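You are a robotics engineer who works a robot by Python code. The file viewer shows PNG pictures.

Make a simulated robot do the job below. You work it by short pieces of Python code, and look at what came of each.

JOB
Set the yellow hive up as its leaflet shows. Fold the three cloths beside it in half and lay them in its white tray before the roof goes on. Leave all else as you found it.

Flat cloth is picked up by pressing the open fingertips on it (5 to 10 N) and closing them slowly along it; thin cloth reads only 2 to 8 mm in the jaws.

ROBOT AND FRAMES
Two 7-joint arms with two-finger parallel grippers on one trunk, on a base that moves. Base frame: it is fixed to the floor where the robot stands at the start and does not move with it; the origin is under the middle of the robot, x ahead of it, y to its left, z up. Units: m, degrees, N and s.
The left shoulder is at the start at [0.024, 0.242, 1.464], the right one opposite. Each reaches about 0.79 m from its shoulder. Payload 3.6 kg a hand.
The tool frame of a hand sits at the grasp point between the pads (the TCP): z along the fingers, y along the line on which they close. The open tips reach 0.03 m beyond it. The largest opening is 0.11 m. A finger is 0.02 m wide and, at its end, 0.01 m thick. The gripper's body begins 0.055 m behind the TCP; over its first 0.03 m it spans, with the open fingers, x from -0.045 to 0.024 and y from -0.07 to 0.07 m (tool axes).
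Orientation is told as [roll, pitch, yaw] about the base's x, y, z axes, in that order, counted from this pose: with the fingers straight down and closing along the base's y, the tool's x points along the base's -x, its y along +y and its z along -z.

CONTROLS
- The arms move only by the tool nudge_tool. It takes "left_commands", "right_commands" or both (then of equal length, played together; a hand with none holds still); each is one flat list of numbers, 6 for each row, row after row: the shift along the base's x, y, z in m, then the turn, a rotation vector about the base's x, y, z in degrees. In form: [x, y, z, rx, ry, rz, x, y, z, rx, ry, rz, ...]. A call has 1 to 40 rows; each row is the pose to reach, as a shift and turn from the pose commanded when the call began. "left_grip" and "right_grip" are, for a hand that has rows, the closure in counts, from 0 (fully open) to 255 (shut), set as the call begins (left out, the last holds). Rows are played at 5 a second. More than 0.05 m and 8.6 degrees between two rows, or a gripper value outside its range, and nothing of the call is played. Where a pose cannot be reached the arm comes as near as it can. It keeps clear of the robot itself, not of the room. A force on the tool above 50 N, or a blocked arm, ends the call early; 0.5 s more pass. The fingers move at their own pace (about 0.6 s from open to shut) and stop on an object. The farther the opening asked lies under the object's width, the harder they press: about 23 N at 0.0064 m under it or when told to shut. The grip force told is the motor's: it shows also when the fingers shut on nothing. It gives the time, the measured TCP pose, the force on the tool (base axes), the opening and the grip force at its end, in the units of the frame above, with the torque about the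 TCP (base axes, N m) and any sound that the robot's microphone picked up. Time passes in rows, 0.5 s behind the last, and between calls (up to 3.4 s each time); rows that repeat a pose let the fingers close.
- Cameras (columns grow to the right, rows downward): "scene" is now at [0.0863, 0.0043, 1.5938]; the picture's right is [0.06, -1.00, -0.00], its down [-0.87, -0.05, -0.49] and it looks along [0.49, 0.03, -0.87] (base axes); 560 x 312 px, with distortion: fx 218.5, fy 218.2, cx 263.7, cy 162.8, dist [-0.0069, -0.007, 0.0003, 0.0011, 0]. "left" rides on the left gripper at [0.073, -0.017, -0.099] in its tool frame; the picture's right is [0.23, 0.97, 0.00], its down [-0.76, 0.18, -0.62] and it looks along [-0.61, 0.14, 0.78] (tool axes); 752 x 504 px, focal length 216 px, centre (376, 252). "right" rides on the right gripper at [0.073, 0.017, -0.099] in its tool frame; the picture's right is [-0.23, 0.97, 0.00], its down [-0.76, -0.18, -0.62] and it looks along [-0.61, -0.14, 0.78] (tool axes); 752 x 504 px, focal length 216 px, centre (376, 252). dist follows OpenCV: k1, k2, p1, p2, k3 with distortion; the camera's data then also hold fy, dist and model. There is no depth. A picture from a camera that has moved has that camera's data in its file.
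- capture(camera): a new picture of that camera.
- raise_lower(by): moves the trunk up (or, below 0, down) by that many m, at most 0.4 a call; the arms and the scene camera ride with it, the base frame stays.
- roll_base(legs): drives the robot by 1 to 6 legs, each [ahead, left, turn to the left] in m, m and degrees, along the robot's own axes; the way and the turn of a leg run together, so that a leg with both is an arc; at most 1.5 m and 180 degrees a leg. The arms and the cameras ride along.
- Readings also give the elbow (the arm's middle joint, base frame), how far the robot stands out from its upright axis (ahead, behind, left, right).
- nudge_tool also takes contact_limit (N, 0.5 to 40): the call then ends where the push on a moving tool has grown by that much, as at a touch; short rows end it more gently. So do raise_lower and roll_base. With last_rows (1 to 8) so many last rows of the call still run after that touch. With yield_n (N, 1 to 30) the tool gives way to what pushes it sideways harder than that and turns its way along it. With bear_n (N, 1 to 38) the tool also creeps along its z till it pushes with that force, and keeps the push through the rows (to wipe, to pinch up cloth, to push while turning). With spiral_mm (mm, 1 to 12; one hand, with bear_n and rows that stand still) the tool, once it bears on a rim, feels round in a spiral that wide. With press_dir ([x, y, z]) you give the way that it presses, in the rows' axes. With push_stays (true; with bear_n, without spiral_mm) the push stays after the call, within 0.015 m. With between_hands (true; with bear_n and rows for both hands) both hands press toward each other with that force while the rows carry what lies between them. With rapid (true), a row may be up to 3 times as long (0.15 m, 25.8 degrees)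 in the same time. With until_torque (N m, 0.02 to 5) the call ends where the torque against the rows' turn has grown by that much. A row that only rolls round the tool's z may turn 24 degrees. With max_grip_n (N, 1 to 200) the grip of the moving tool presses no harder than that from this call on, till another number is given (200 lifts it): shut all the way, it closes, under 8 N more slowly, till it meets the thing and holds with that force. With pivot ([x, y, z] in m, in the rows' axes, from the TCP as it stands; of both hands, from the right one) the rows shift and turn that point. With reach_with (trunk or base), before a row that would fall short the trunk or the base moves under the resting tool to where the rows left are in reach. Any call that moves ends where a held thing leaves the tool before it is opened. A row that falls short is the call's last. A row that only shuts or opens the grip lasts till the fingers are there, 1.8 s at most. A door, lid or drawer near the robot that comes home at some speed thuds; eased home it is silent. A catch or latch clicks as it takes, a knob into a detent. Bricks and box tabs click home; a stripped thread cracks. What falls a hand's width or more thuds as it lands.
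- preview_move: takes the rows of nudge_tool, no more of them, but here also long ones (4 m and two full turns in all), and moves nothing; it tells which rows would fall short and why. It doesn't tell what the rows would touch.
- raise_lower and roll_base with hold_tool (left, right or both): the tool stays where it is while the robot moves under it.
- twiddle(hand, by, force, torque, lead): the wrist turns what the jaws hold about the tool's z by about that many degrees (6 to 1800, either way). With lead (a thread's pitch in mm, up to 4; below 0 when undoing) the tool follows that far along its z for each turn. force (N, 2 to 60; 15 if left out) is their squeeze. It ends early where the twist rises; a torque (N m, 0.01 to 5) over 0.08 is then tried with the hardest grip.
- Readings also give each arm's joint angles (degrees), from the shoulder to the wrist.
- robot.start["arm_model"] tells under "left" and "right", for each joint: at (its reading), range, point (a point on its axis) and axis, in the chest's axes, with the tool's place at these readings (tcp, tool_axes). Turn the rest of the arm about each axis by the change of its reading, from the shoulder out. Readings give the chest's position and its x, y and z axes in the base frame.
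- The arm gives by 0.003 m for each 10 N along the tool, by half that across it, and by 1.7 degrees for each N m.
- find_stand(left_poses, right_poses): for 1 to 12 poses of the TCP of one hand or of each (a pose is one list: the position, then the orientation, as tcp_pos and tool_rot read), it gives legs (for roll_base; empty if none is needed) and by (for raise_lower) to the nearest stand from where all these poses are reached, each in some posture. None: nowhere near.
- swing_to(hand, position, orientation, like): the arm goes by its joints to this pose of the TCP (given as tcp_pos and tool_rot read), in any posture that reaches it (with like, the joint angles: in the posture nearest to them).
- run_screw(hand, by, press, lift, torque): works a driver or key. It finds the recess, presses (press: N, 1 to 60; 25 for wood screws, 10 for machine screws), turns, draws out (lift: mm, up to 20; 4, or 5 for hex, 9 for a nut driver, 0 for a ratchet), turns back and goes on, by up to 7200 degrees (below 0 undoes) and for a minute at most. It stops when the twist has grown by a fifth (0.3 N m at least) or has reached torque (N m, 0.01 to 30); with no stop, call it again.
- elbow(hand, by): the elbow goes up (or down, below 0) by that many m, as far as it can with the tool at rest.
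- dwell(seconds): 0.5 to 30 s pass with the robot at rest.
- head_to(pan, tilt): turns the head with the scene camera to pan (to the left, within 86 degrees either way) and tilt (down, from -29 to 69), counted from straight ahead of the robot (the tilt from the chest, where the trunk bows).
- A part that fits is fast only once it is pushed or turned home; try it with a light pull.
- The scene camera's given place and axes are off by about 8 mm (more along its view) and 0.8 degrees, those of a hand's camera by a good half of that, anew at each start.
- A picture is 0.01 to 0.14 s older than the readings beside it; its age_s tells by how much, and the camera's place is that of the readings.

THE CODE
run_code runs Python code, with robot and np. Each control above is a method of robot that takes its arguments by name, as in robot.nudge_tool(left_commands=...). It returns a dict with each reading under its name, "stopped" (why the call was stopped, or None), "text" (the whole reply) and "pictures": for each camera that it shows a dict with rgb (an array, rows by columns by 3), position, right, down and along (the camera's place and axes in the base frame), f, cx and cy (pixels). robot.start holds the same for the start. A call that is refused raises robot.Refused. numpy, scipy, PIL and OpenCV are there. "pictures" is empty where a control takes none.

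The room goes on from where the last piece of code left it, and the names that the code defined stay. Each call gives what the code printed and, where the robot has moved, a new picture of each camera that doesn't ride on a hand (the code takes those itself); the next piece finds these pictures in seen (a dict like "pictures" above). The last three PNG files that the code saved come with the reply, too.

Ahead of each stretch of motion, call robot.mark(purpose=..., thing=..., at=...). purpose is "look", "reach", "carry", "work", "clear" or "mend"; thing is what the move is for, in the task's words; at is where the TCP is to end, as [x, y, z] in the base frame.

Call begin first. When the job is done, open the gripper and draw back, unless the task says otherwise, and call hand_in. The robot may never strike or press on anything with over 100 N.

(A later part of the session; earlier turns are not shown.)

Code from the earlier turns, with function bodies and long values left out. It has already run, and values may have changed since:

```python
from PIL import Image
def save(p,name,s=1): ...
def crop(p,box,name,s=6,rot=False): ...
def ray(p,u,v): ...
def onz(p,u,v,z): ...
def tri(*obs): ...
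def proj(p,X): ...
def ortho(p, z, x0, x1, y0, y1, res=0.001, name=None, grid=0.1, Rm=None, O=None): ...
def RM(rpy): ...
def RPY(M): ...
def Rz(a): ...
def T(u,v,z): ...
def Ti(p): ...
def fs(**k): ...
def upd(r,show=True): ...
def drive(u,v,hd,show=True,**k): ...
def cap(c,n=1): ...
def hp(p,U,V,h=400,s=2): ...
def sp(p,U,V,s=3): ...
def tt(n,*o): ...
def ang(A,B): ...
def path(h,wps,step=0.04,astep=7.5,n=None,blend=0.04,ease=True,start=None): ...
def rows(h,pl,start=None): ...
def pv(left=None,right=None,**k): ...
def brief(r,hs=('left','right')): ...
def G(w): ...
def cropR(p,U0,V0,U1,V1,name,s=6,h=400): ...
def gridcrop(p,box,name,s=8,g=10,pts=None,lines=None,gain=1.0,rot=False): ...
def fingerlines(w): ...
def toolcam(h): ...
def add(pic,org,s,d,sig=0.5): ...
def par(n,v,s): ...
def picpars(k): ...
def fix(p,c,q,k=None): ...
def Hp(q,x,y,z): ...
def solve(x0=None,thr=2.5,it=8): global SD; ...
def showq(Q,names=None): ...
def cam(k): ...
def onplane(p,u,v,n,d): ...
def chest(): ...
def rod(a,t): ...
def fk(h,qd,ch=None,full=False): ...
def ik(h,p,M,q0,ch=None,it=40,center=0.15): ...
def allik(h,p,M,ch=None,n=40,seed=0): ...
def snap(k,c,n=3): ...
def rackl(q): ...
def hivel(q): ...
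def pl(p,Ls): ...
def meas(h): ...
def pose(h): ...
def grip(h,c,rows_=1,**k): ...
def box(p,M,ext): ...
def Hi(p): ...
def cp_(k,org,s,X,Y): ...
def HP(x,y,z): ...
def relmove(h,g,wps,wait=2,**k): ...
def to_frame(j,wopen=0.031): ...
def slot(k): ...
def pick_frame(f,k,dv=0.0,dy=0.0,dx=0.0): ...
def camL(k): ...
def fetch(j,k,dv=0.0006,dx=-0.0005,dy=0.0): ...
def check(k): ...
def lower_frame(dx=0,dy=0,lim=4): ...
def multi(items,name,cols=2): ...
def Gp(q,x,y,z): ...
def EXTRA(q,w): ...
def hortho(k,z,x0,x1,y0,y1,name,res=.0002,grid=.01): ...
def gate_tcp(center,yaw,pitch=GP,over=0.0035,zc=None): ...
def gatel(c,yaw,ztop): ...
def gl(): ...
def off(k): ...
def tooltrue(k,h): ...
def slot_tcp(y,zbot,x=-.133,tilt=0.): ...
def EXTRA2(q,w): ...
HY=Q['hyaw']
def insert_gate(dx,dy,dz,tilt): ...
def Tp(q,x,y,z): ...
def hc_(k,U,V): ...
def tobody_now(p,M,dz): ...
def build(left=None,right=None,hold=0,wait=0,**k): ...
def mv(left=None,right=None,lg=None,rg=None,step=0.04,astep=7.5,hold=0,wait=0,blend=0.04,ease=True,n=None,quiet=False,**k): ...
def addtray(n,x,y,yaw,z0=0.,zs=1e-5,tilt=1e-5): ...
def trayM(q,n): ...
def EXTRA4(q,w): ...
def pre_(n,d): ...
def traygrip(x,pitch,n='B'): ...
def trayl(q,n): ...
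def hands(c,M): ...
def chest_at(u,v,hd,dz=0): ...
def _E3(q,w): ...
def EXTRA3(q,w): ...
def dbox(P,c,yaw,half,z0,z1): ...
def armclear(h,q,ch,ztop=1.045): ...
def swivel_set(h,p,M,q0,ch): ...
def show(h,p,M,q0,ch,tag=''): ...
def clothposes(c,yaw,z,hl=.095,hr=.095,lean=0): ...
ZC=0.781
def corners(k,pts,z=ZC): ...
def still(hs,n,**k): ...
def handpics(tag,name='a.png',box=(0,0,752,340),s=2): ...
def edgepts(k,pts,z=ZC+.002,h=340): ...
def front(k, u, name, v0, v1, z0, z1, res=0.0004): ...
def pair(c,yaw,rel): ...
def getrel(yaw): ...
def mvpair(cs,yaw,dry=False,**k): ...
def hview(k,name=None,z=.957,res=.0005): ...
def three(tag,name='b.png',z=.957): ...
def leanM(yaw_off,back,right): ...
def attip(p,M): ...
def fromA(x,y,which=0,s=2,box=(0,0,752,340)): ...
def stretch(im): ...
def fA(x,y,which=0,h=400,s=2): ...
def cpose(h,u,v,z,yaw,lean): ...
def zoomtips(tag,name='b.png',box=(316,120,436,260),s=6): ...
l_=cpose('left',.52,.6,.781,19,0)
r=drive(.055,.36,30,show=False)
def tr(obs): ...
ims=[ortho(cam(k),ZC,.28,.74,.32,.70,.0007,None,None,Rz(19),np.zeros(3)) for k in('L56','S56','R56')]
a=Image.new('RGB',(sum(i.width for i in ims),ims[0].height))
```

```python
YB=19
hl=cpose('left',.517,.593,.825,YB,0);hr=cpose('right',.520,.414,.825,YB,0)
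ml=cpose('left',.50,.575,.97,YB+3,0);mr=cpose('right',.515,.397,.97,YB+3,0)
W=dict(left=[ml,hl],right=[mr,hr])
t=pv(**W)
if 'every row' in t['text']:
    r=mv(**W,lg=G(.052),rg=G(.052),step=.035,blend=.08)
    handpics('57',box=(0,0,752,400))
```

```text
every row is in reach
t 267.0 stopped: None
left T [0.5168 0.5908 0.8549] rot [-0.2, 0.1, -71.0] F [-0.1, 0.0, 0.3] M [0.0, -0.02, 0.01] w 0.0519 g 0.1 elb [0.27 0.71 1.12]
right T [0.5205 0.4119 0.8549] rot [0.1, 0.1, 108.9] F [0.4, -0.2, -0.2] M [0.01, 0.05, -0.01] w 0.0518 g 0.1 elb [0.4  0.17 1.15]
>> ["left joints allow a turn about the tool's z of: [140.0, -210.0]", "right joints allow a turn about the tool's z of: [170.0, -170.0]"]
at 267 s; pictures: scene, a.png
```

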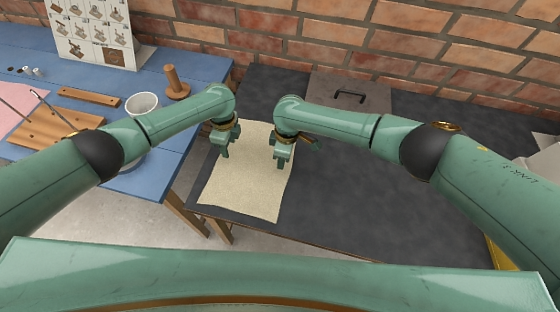

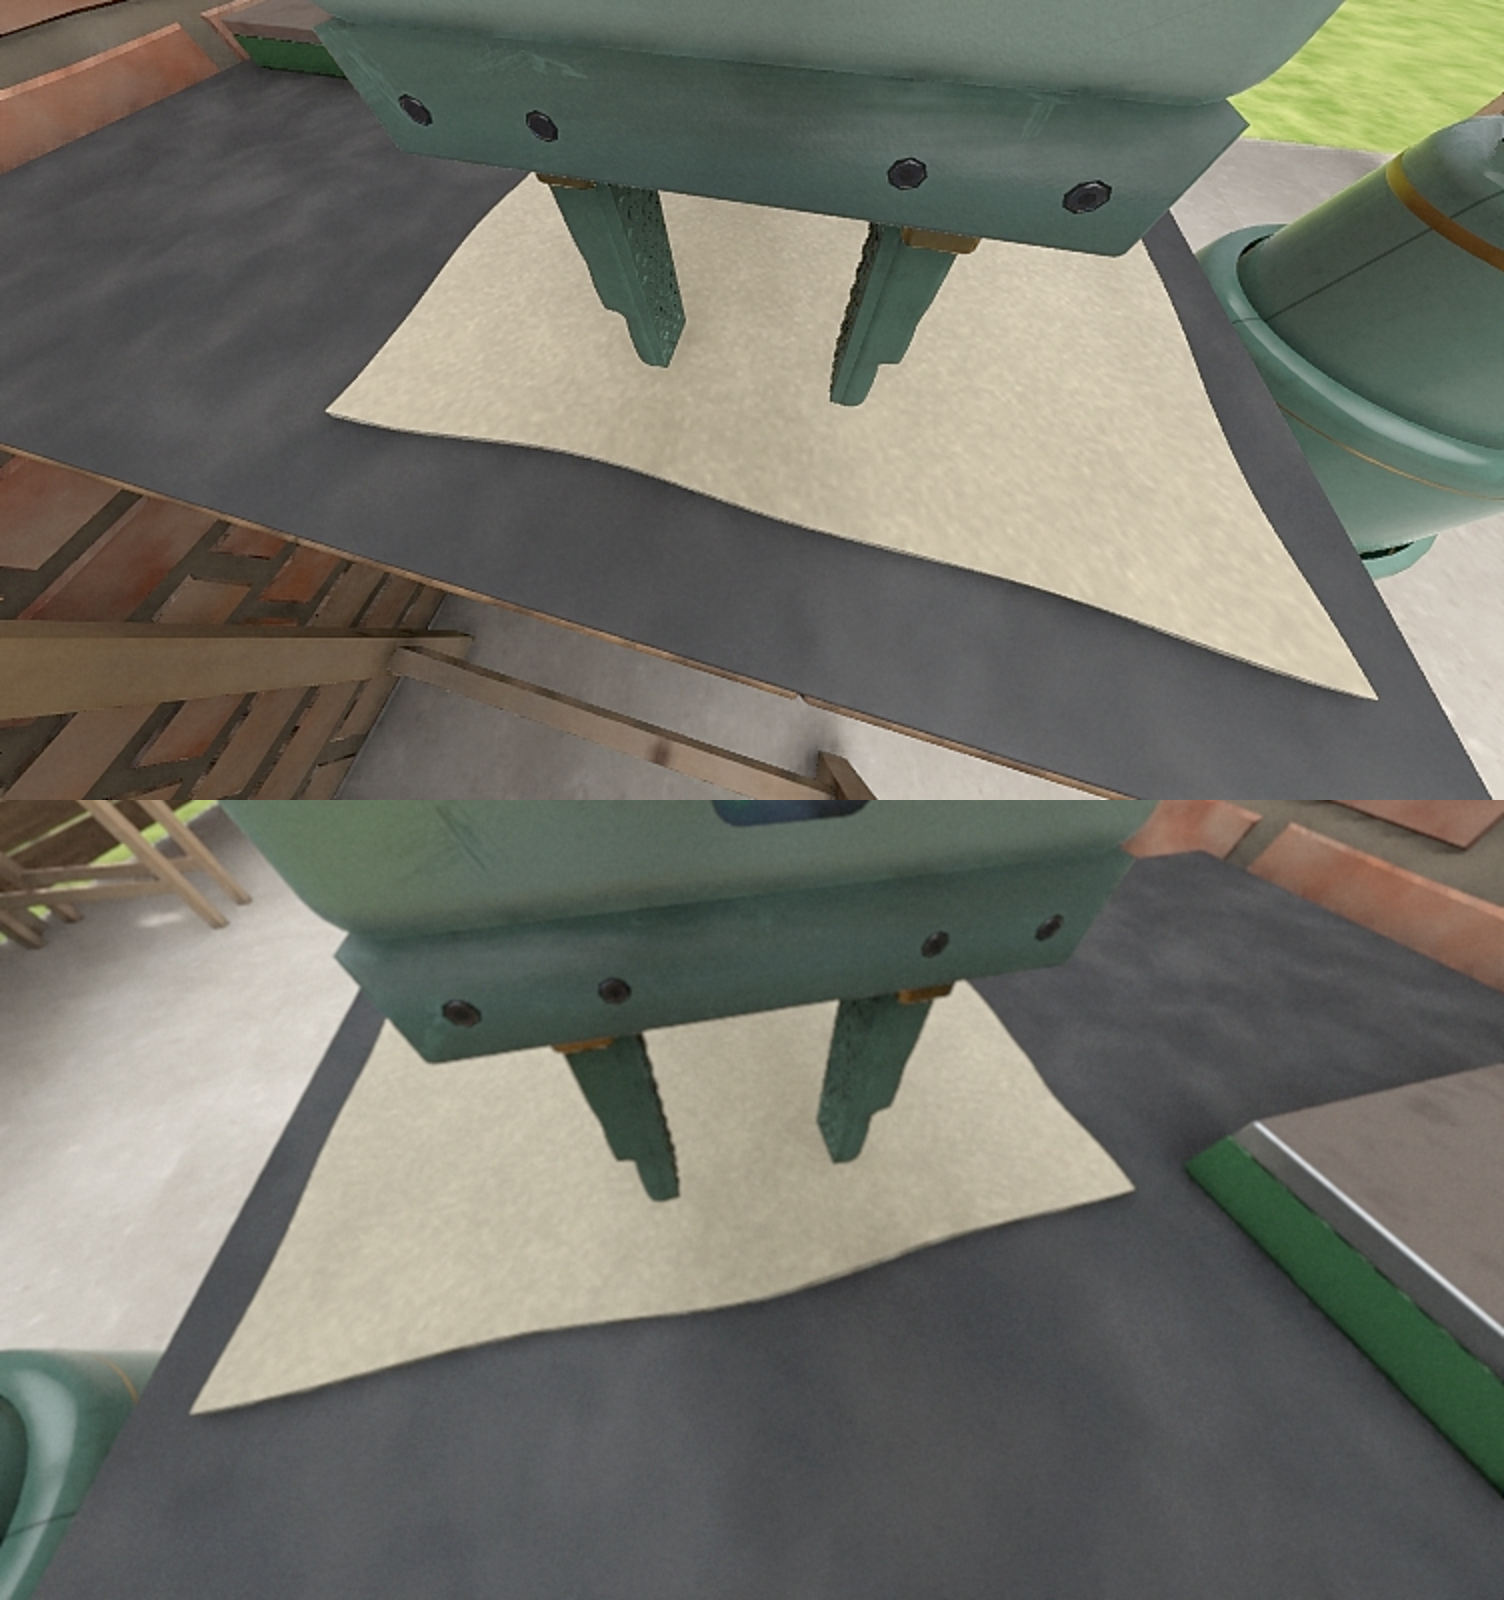

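```python
cl=corners('L57',[fA(326,410),fA(1378,698)]);cr=corners('R57',[fA(1135,1188,1),fA(191,1413,1)])
print(cl,np.mean(cl,0),np.linalg.norm(cl[0]-cl[1]));print(cr,np.mean(cr,0),np.linalg.norm(cr[0]-cr[1]))
print(corners('L57',[fA(770,514)]),corners('R57',[fA(760,1299,1)]))
print('far/near edge L',corners('L57',[fA(395,330),fA(1300,570),fA(1245,478)]))
print('far/near edge R',corners('R57',[fA(1090,1135,1),fA(1050,1088,1),fA(245,1315,1),fA(290,1225,1)]))
```

```text
[array([0.6879, 0.6305, 0.781 ]), array([0.3216, 0.6352, 0.781 ])] [0.5047 0.6328 0.781 ] 0.3663231352437653
[array([0.6879, 0.3833, 0.781 ]), array([0.3248, 0.3875, 0.781 ])] [0.5064 0.3854 0.781 ] 0.36311985344881786
[array([0.5011, 0.6274, 0.781 ])] [array([0.5155, 0.3777, 0.781 ])]
far/near edge L [array([0.6889, 0.5899, 0.781 ]), array([0.3264, 0.6044, 0.781 ]), array([0.3306, 0.5754, 0.781 ])]
far/near edge R [array([0.6886, 0.412 , 0.781 ]), array([0.6893, 0.4424, 0.781 ]), array([0.3278, 0.4171, 0.781 ]), array([0.3294, 0.4523, 0.781 ])]
at 267 s; pictures: none, as the robot has not moved
```

```python
hl=cpose('left',.520,.595,.789,YB,0);hr=cpose('right',.520,.413,.789,YB,0)
r=mv(left=[hl],right=[hr],step=.012)
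if r['stopped'] is None:
    r=still(('left','right'),7,bear_n=7)
    if min(r['left_contact_force'][2],r['right_contact_force'][2])>4.5:
        robot.mark(purpose='work',thing='cream cloth: pinch up its midline',at=[float(x) for x in meas('left')[0]])
        r=still(('left','right'),9,bear_n=7,left_grip=255,right_grip=255,max_grip_n=20)
handpics('58',box=(0,0,752,400));zoomtips('58')
```

```text
t 268.5 stopped: None
left T [0.5205 0.5929 0.8192] rot [-0.1, 0.1, -70.9] F [0.0, -0.2, 0.2] M [0.03, -0.01, 0.01] w 0.0519 g 0.1 elb [0.27 0.69 1.12]
right T [0.5197 0.4108 0.8185] rot [0.0, 0.0, 108.9] F [0.1, -0.1, -0.1] M [-0.01, 0.02, -0.01] w 0.0518 g 0.1 elb [0.39 0.19 1.14]
>> ["left joints allow a turn about the tool's z of: [130.0, -220.0]", "right joints allow a turn about the tool's z of: [170.0, -170.0]"]
t 270.0 stopped: None
left T [0.5202 0.5933 0.8132] rot [-0.2, 0.3, -70.9] F [-3.3, 0.7, 7.0] M [0.07, 0.04, 0.0] w 0.0519 g 0.1 elb [0.27 0.68 1.12]
right T [0.5206 0.4107 0.8121] rot [-0.1, 0.1, 108.9] F [1.8, -0.4, 6.7] M [-0.04, 0.01, -0.02] w 0.0517 g 0.1 elb [0.38 0.19 1.13]
>> ['left_mean force: [-1.87, 0.17, 4.02]', 'right_mean force: [1.1, -0.61, 3.57]', "left joints allow a turn about the tool's z of: [130.0, -220.0]", "right joints allow a turn about the tool's z of: [180.0, -160.0]"]
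t 273.6 stopped: None
left T [0.5216 0.5927 0.813 ] rot [0.1, 0.1, -71.0] F [0.5, -0.4, 7.5] M [0.02, 0.01, 0.02] w 0.0048 g 22.5 elb [0.27 0.68 1.12]
right T [0.52   0.4115 0.8124] rot [0.0, -0.4, 109.0] F [-1.0, -0.5, 6.0] M [-0.01, 0.04, -0.01] w 0.0048 g 22.3 elb [0.38 0.19 1.14]
>> ['left_mean force: [0.99, -0.04, 7.1]', 'right_mean force: [-1.22, -0.78, 6.94]', "left joints allow a turn about the tool's z of: [130.0, -220.0]", "right joints allow a turn about the tool's z of: [180.0, -160.0]"]
at 274 s; pictures: scene, a.png, b.png
```

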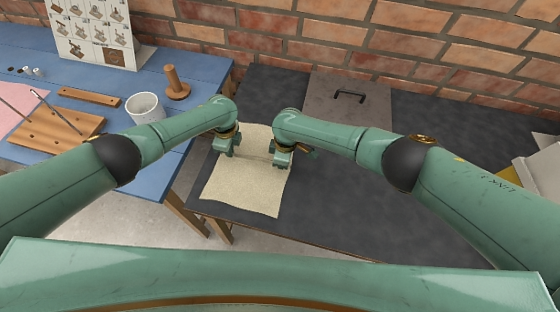

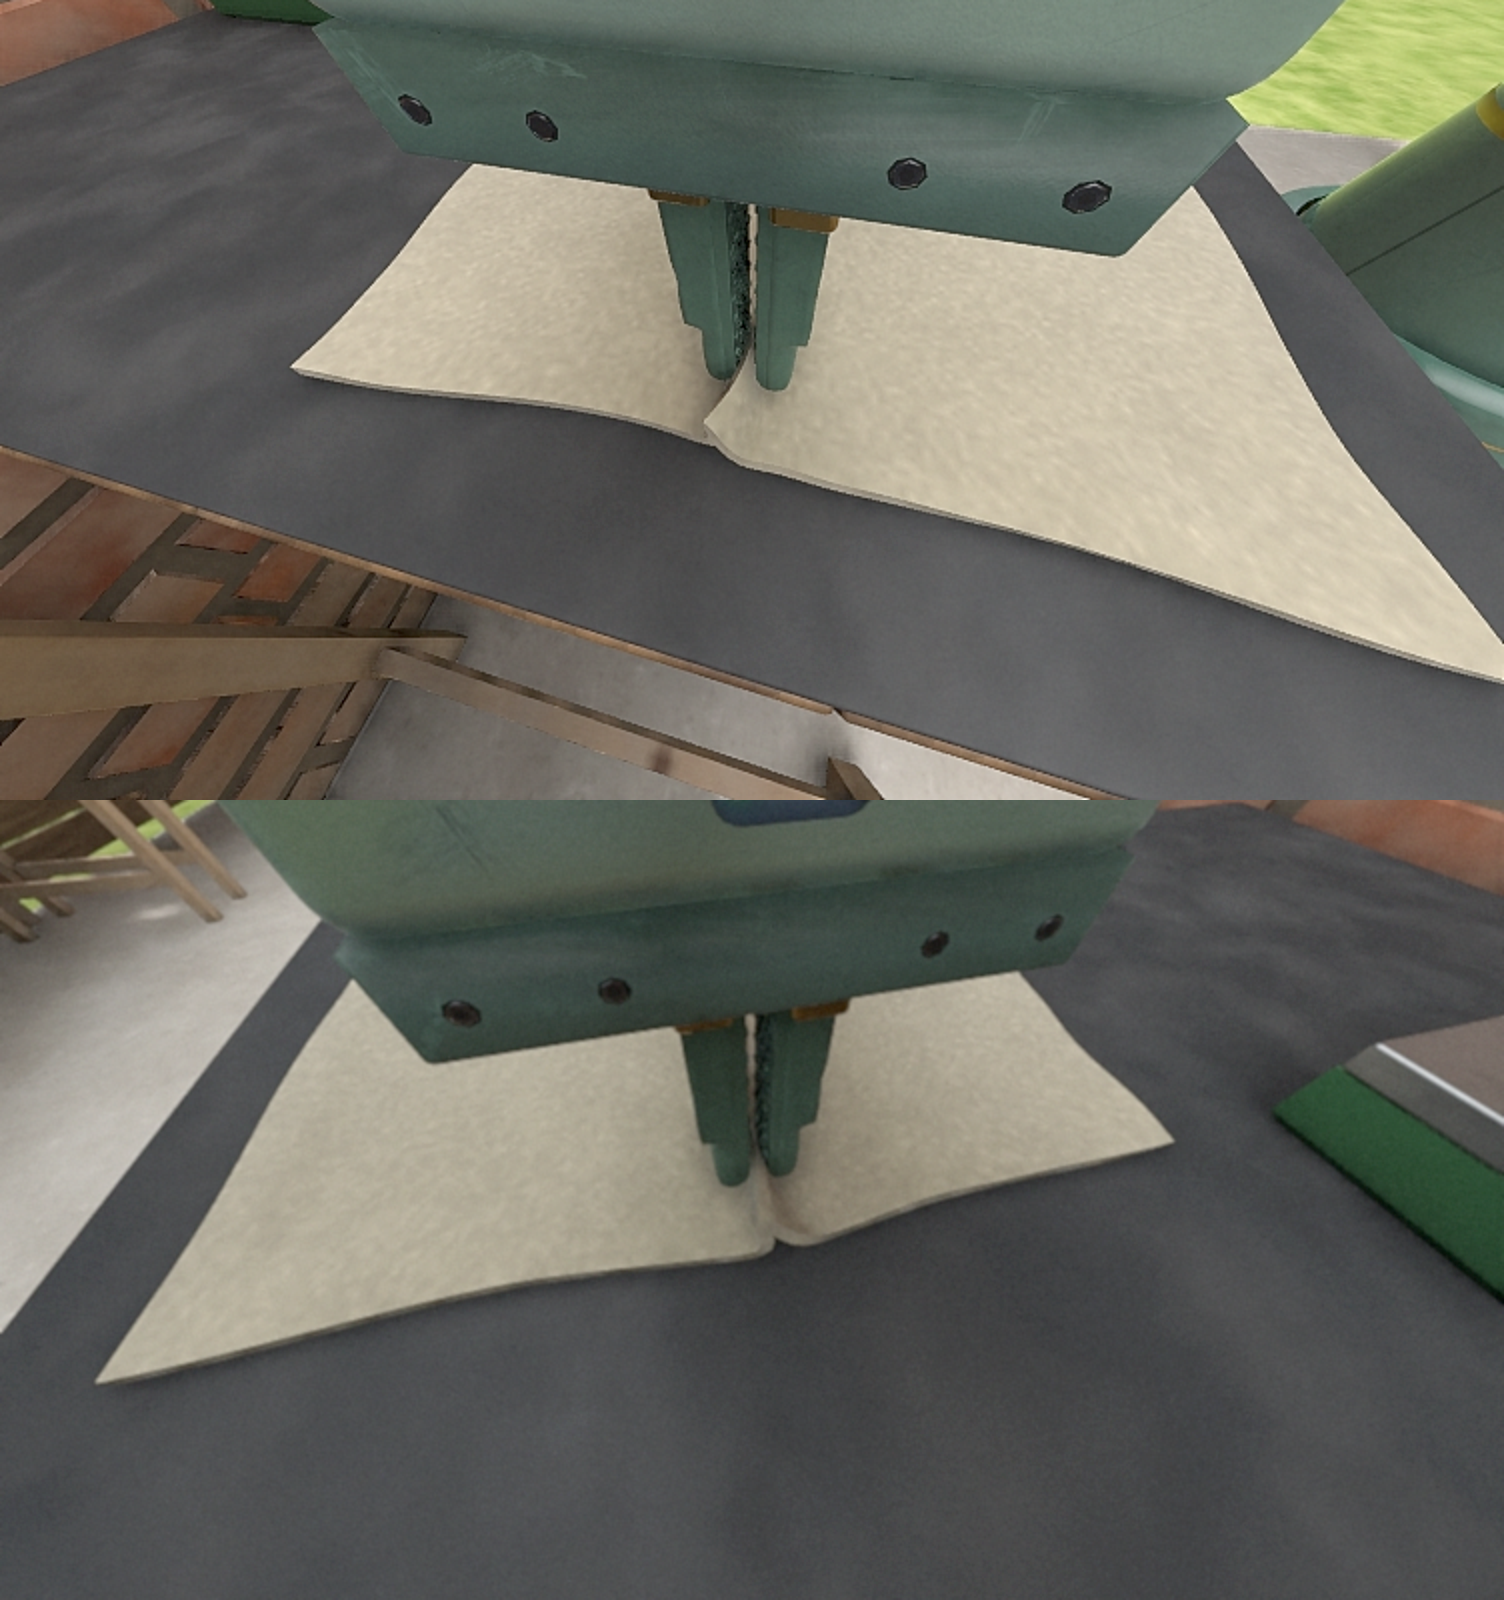

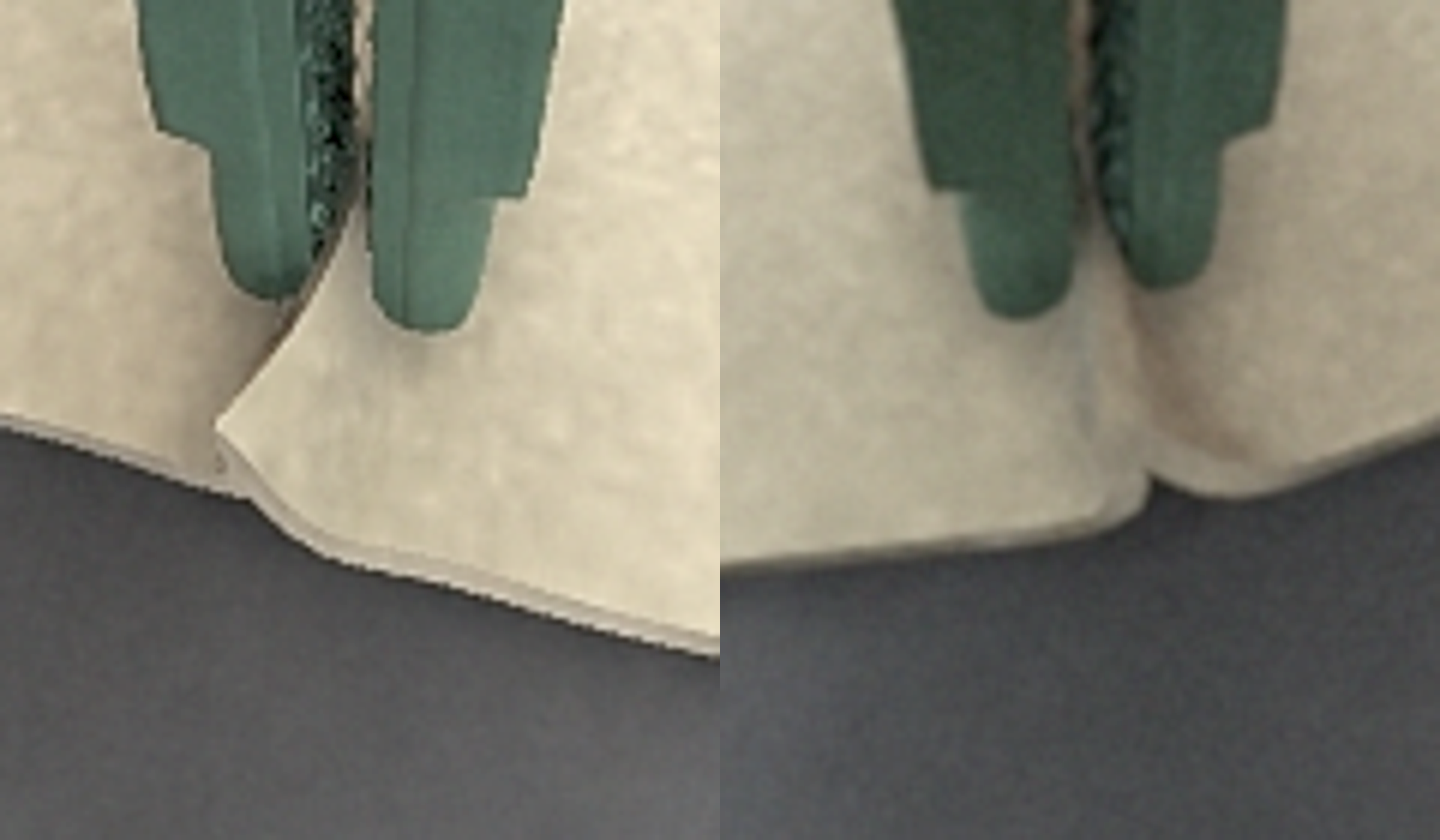

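```python
print(corners('L58',[fA(291,367)]),corners('R58',[fA(1174,1140,1),fA(96,1382,1)]))
CMD={}
REL,c_=getrel(YB);print(Ti(c_),{h:REL[h][0] for h in REL})
Ps=[pair(c_+[0,0,.04],YB,REL),pair(c_+Rz(19)@[-.005,0,.21],YB,REL),pair(T(.56,.425,1.255),35,REL)]
W={h:[p[h] for p in Ps] for h in REL}
robot.mark(purpose='work',thing='cream cloth: lift by its midline so it folds in half',at=[float(x) for x in Ps[-1]['left'][0]])
t=pv(**W,step=.03,blend=.08)
if 'every row' in t['text']:
    r=mv(**W,step=.03,blend=.08,max_grip_n=200)
    handpics('59',box=(0,0,752,400));snap('S59','scene')
```

```text
[array([0.6706, 0.6301, 0.781 ])] [array([0.6709, 0.3848, 0.781 ]), array([0.3405, 0.3879, 0.781 ])]
[0.5208 0.5022 0.7827] {'left': array([0.0008, 0.0904, 0.0303]), 'right': array([-0.0008, -0.0907,  0.0297])}
every row is in reach
t 277.9 stopped: None
left T [0.5351 0.5123 1.2832] rot [-0.2, 0.0, -54.9] F [-0.1, -0.1, -0.3] M [-0.01, -0.05, -0.05] w 0.0045 g 22.3 elb [0.34 0.71 1.39]
right T [0.5848 0.3371 1.2817] rot [-0.1, -0.2, 125.0] F [0.2, 0.2, 0.1] M [-0.01, 0.05, -0.08] w 0.0043 g 23.0 elb [0.44 0.1  1.39]
>> ["left joints allow a turn about the tool's z of: [220.0, -180.0]", "right joints allow a turn about the tool's z of: [190.0, -200.0]"]
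at 280 s; pictures: scene, a.png
```

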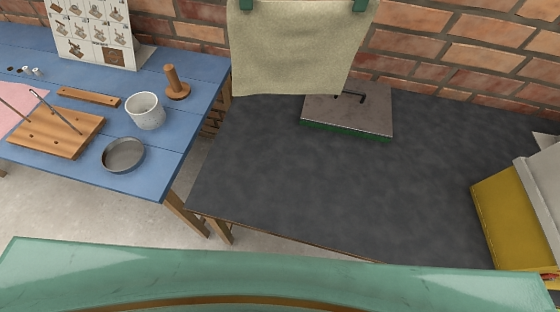

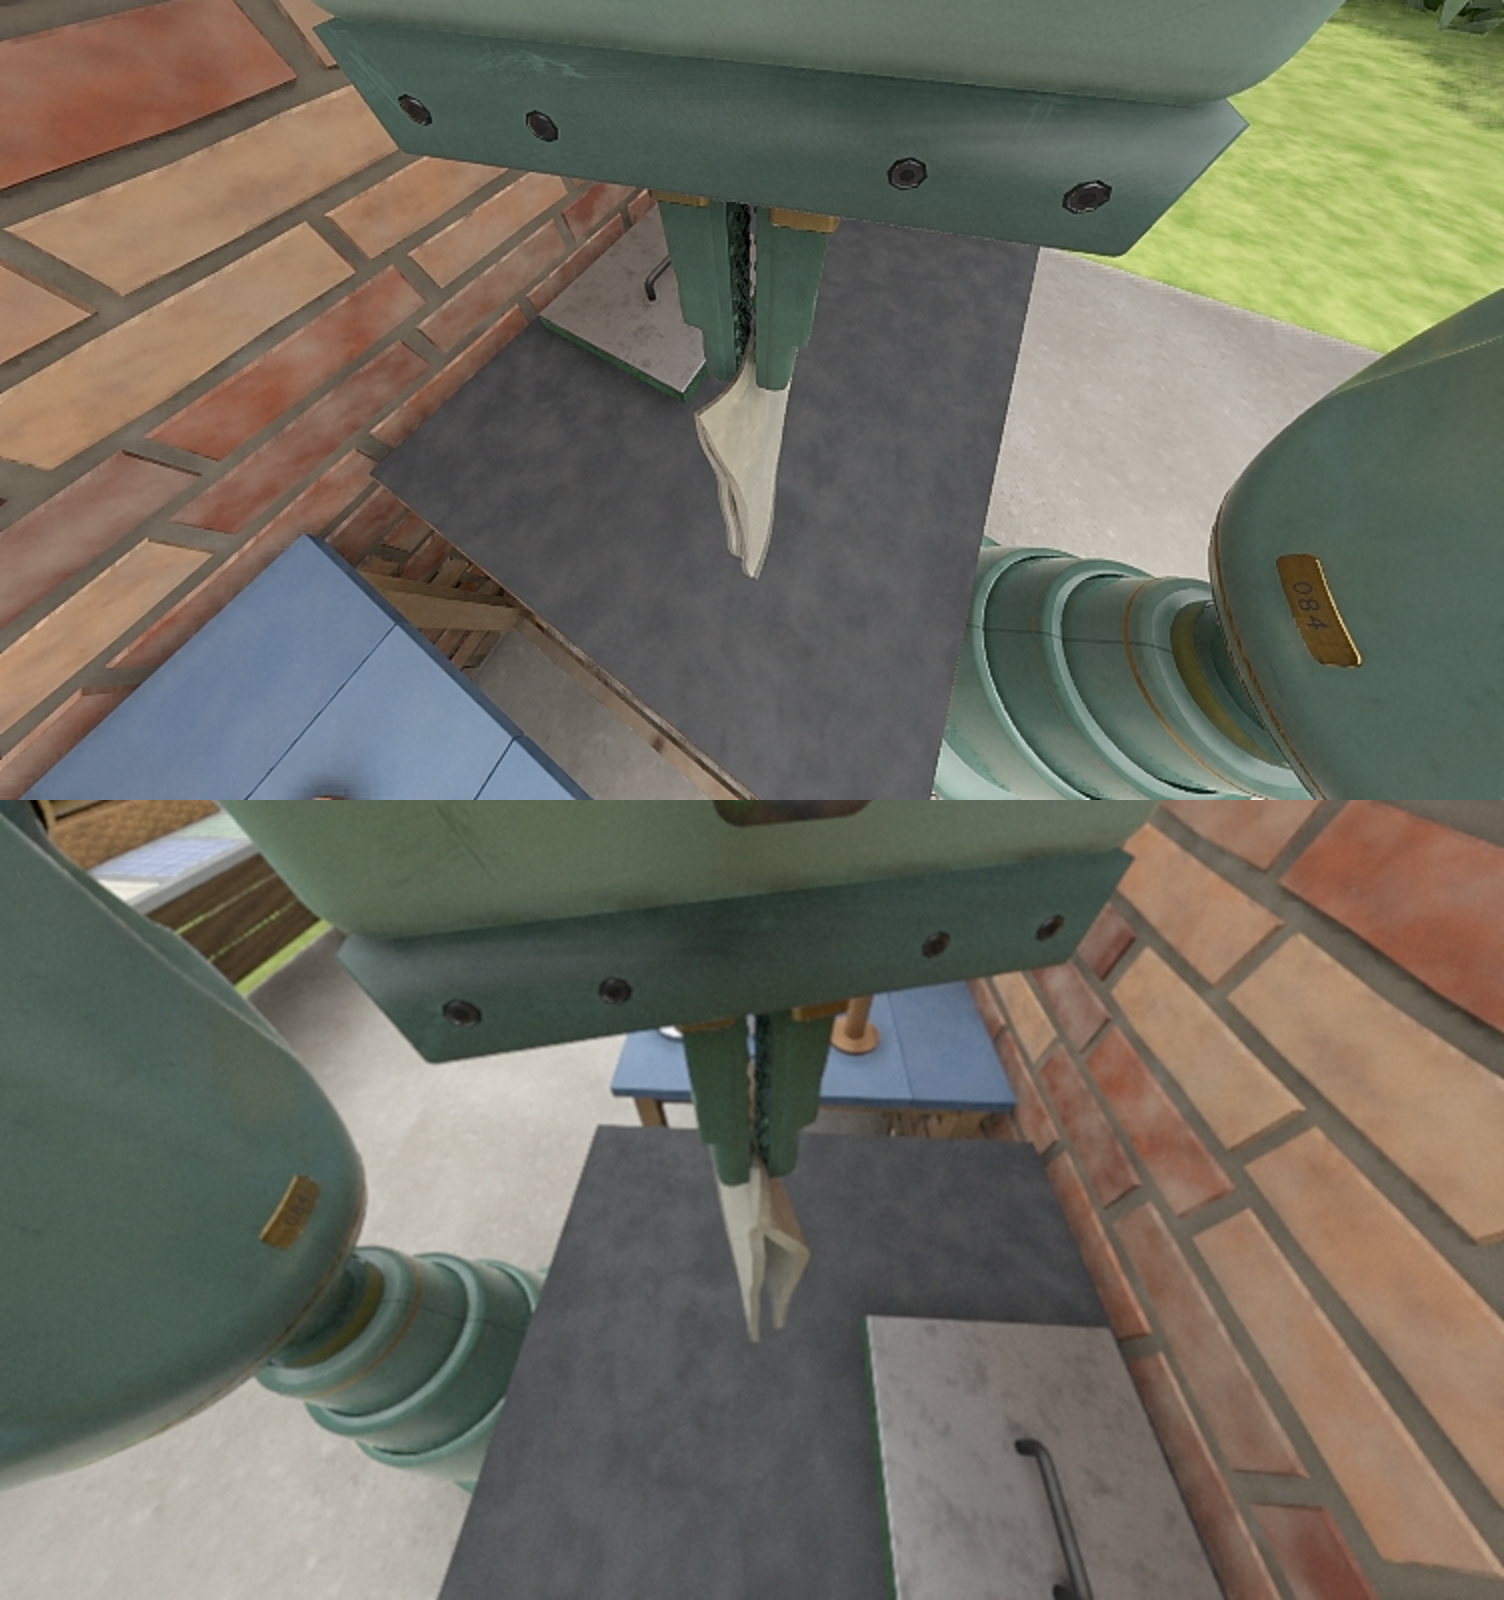

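```python
REL,c_=getrel(35)
n=Rz(35)@[1,0,0]
for uv in[(232.5,95),(341.5,93),(378,0),(226,0)]:
    q=onplane(cam('S59'),*uv,n,n@c_);print(uv,Rz(35).T@(q-c_))
robot.mark(purpose='carry',thing='cream cloth to the white tray',at=[float(x) for x in pair(HP(-.076,0,.985),HY,REL)['left'][0]])
r=drive(.07,-.325,19,show=False);CMD={}
print(r['stopped'],r['left_gripper_width'],r['right_gripper_width'],Hi(getrel(HY)[1]))
r=mvpair([HP(.088,0,1.24),HP(.092,0,1.185)],HY,step=.02,astep=4)
handpics('60',box=(0,0,752,400));snap('S60','scene')
gridcrop(cam('S60'),(225,10,395,130),'b.png',8,10,gain=1.3)
```

```text
(232.5, 95) [ 0.      0.1321 -0.1908]
(341.5, 93) [ 0.     -0.1281 -0.1869]
(378, 0) [-0.     -0.1243  0.01  ]
(226, 0) [-0.      0.1209  0.0086]
None 0.0045 0.0043 [0.0854 0.0011 1.2522]
t 287.2 stopped: None
left T [ 0.5788 -0.2764  1.2178] rot [0.1, 0.0, -64.7] F [-0.3, 0.1, -0.1] M [-0.02, -0.06, 0.06] w 0.0045 g 21.9 elb [ 0.42 -0.04  1.34]
right T [ 0.5978 -0.4565  1.2171] rot [0.1, -0.2, 115.5] F [0.4, 0.2, -0.4] M [-0.03, 0.06, 0.03] w 0.0043 g 23.2 elb [ 0.41 -0.67  1.35]
>> ["left joints allow a turn about the tool's z of: [220.0, -180.0]", "right joints allow a turn about the tool's z of: [200.0, -200.0]"]
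at 288 s; pictures: scene, a.png, b.png
```

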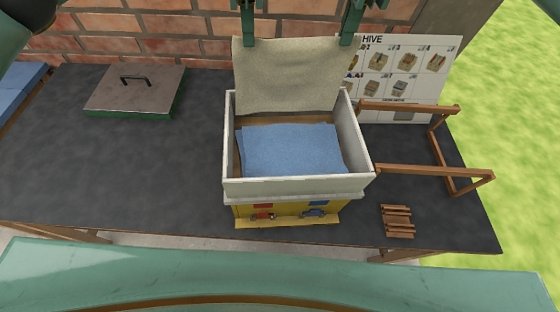

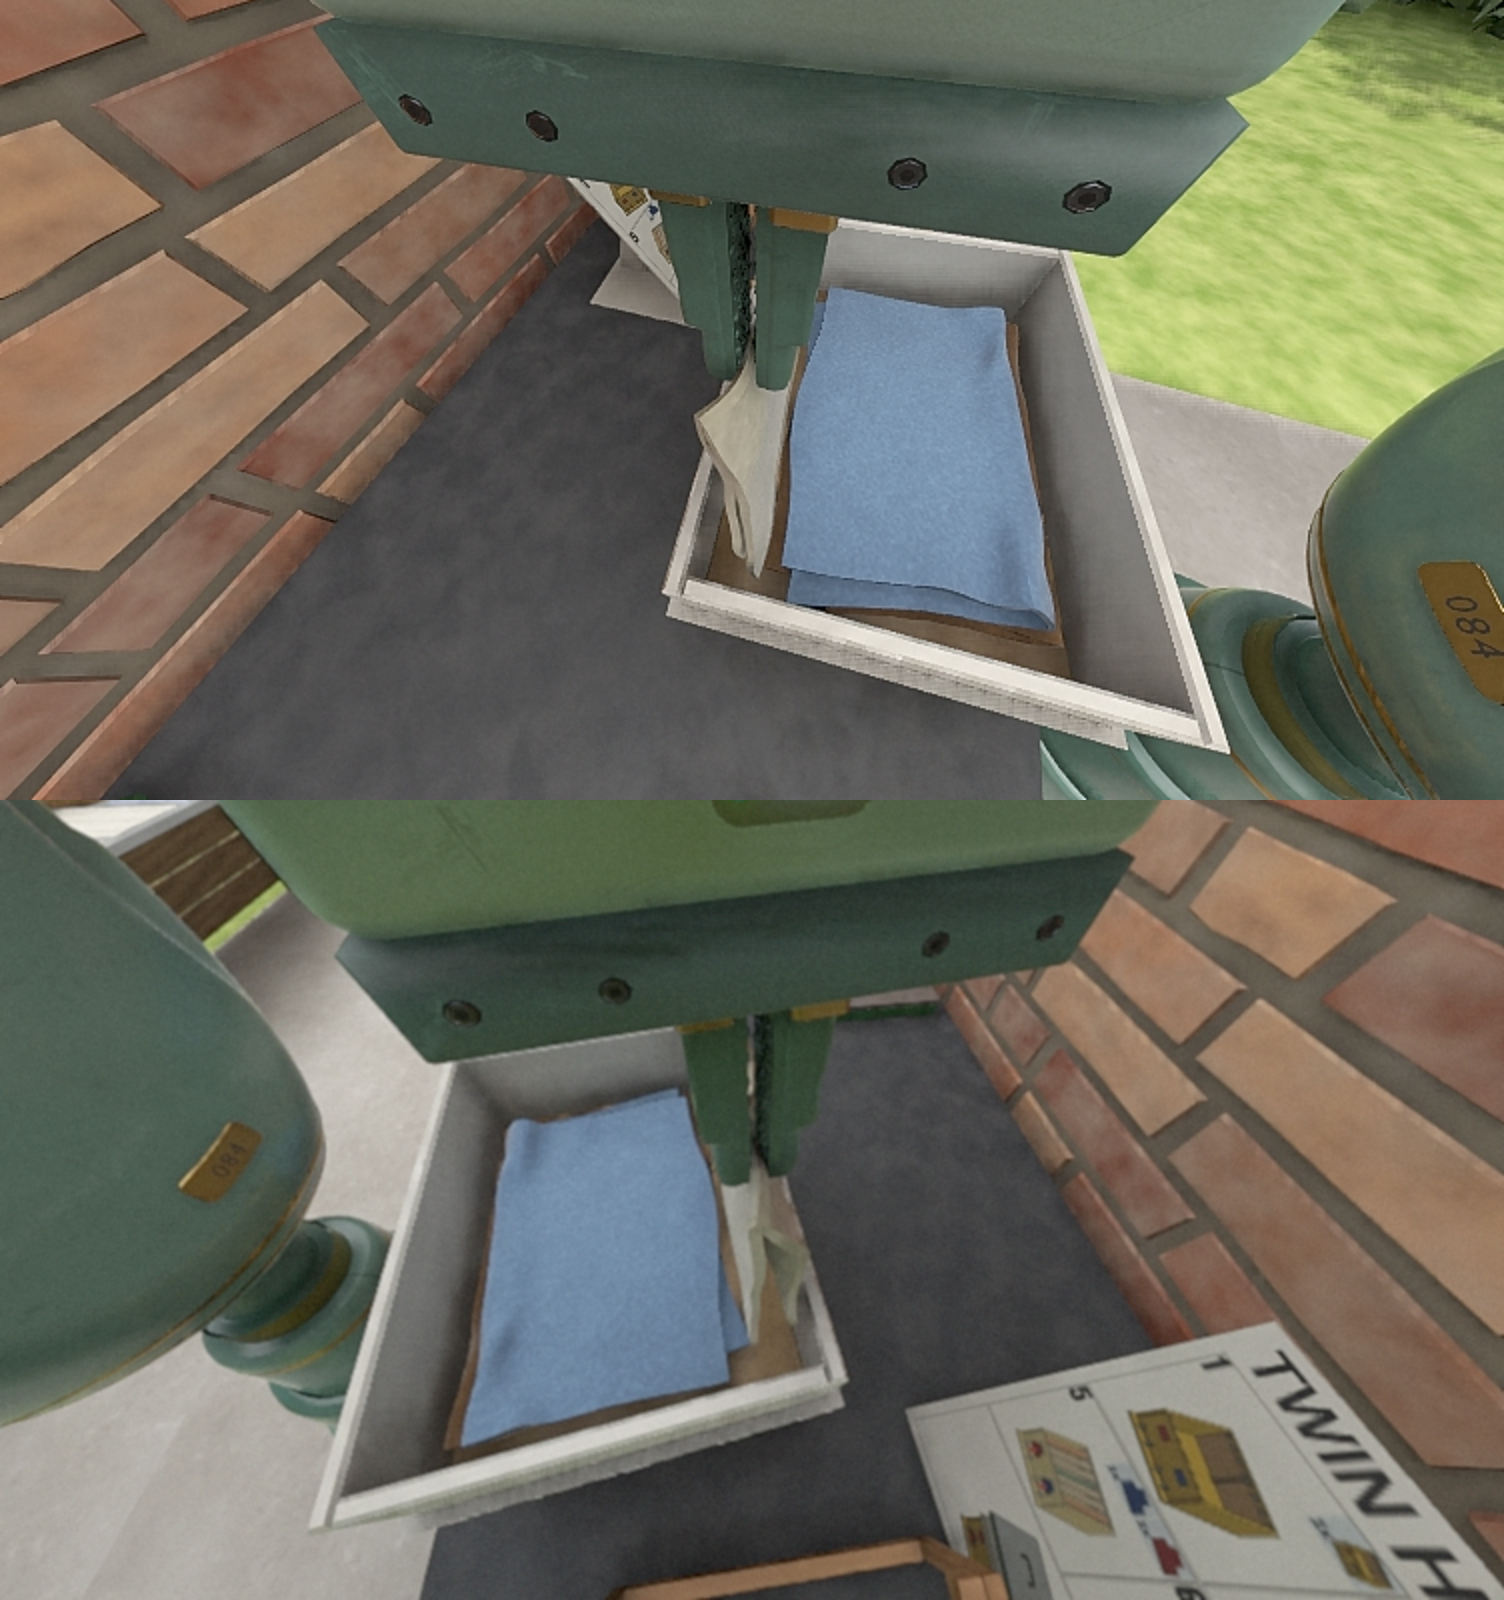

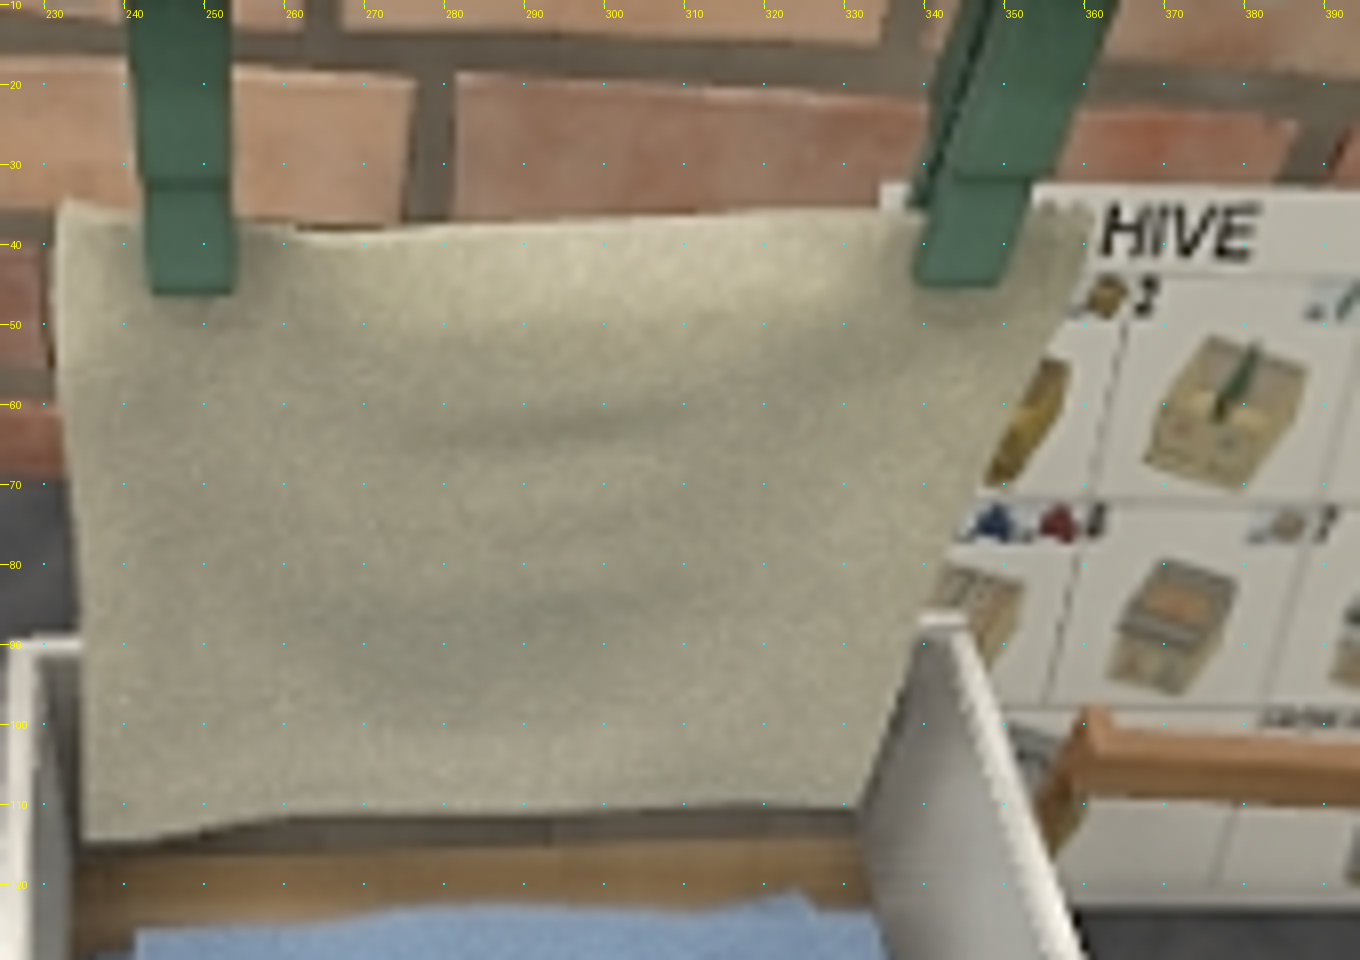

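```python
for k,w,pts in(('L60',0,[(662,594),(1229,752)]),('R60',1,[(847,1382),(308,1528)])):
    print(k,[Hi(onz(cam(k),*fA(x,y,w),1.043)) for x,y in pts])
LAY3=[(.093,-.001,1.160),(.079,-.001,1.138),(.056,-.001,1.118),(.007,0,1.07),(-.044,0,1.02),(-.066,0,.998),(-.077,0,.988)]
r=mvpair([HP(*q) for q in LAY3],HY,step=.015,blend=.015)
handpics('61',box=(0,0,752,400));snap('S61','scene')
```

```text
L60 [array([0.1259, 0.1552, 1.043 ]), array([-0.1318,  0.1539,  1.043 ])]
R60 [array([ 0.1285, -0.1504,  1.043 ]), array([-0.1299, -0.1466,  1.043 ])]
t 292.2 stopped: None
left T [ 0.4107 -0.2946  1.0204] rot [0.1, -0.1, -64.8] F [0.3, 0.3, 0.1] M [0.0, -0.03, 0.06] w 0.0045 g 21.4 elb [ 0.39 -0.01  1.2 ]
right T [ 0.4296 -0.4752  1.0202] rot [0.0, -0.2, 115.5] F [0.6, 0.5, 0.2] M [-0.02, 0.0, 0.01] w 0.0043 g 22.5 elb [ 0.35 -0.75  1.23]
>> ["left joints allow a turn about the tool's z of: [240.0, -130.0]", "right joints allow a turn about the tool's z of: [160.0, -210.0]"]
at 292 s; pictures: scene, a.png
```

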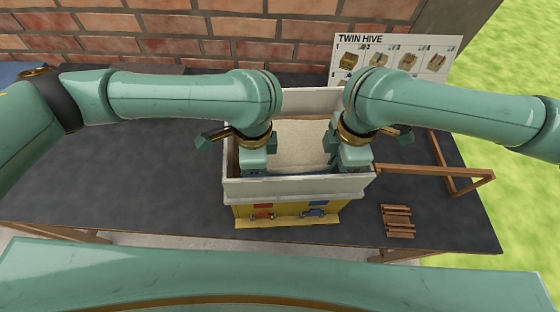

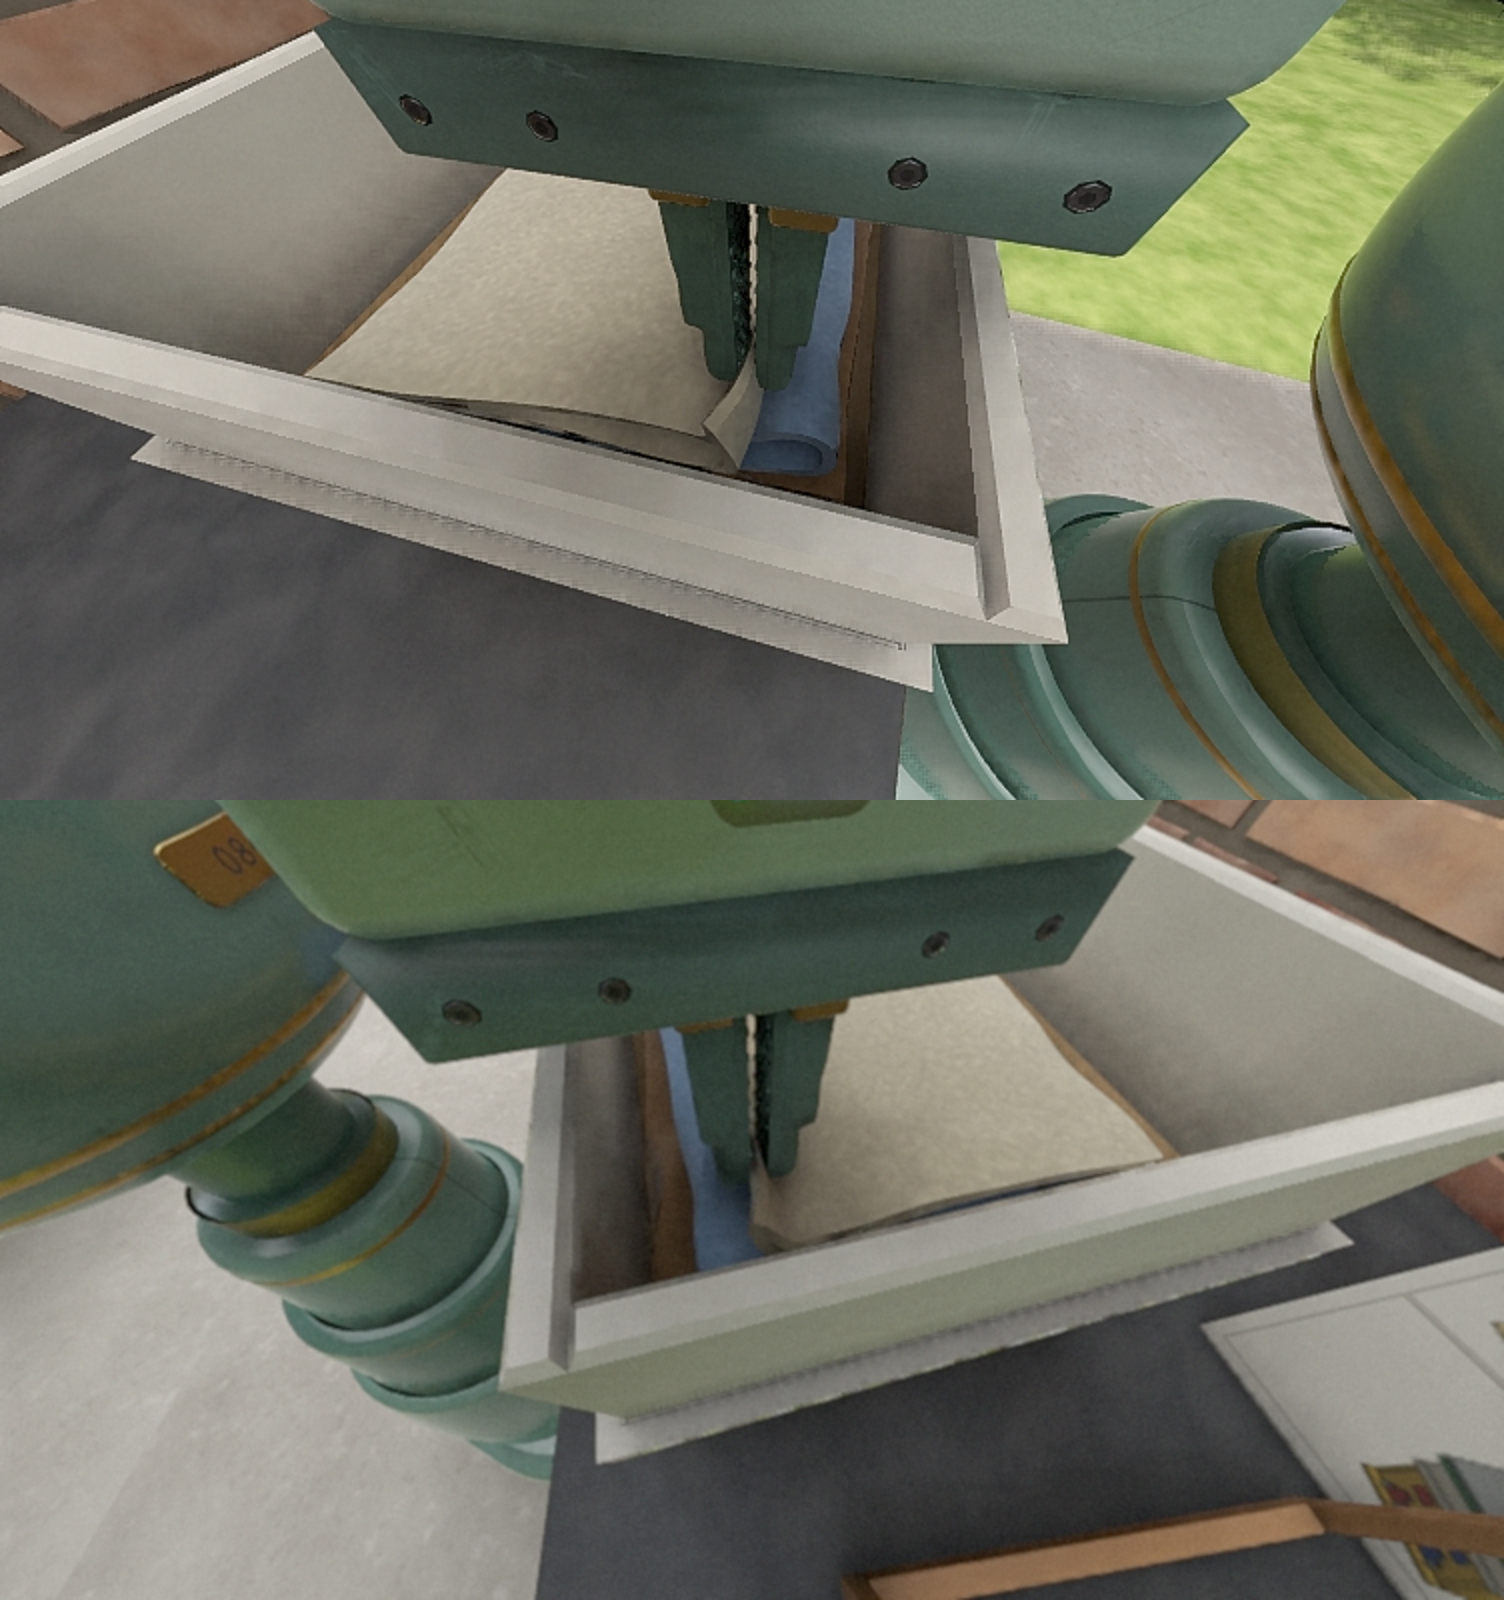

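```python
r=mvpair([HP(-.082,0,.981)],HY,step=.005)
pl_,pr_=clothposes(HP(-.02,0,0),HY,1.12,.09,.09)
robot.mark(purpose='clear',thing='cream cloth',at=[float(x) for x in pl_[0]])
pL,ML_=pose('left');pR,MR_=pose('right')
W=dict(left=[(pL+[0,0,.05],ML_),pl_],right=[(pR+[0,0,.05],MR_),pr_])
t=pv(**W)
r=mv(**W,lg=G(.016),rg=G(.016),wait=3,step=.025,blend=.02)
handpics('62');snap('S62','scene');three('62',z=.966)
```

```text
t 293.3 stopped: None
left T [ 0.4064 -0.2952  1.0146] rot [0.1, -0.1, -64.8] F [0.4, 0.4, 1.1] M [0.03, -0.07, 0.05] w 0.0046 g 21.9 elb [ 0.39 -0.01  1.2 ]
right T [ 0.4245 -0.4751  1.0138] rot [0.0, -0.2, 115.5] F [1.3, 0.1, 1.2] M [0.06, 0.01, 0.02] w 0.0043 g 22.7 elb [ 0.35 -0.75  1.22]
>> ["left joints allow a turn about the tool's z of: [230.0, -130.0]", "right joints allow a turn about the tool's z of: [160.0, -190.0]"]
every row is in reach
t 301.2 stopped: None
left T [ 0.4669 -0.2892  1.1501] rot [0.1, 0.0, -64.8] F [-0.3, 0.0, -0.2] M [-0.01, -0.05, 0.02] w 0.0155 g 0.0 elb [ 0.42 -0.01  1.3 ]
right T [ 0.4871 -0.4678  1.15  ] rot [0.1, -0.2, 115.5] F [0.6, -0.3, -0.1] M [0.03, 0.09, -0.02] w 0.0164 g 0.1 elb [ 0.38 -0.74  1.31]
>> ["left joints allow a turn about the tool's z of: [240.0, -190.0]", "right joints allow a turn about the tool's z of: [200.0, -220.0]"]
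at 301 s; pictures: scene, a.png, b.png
```

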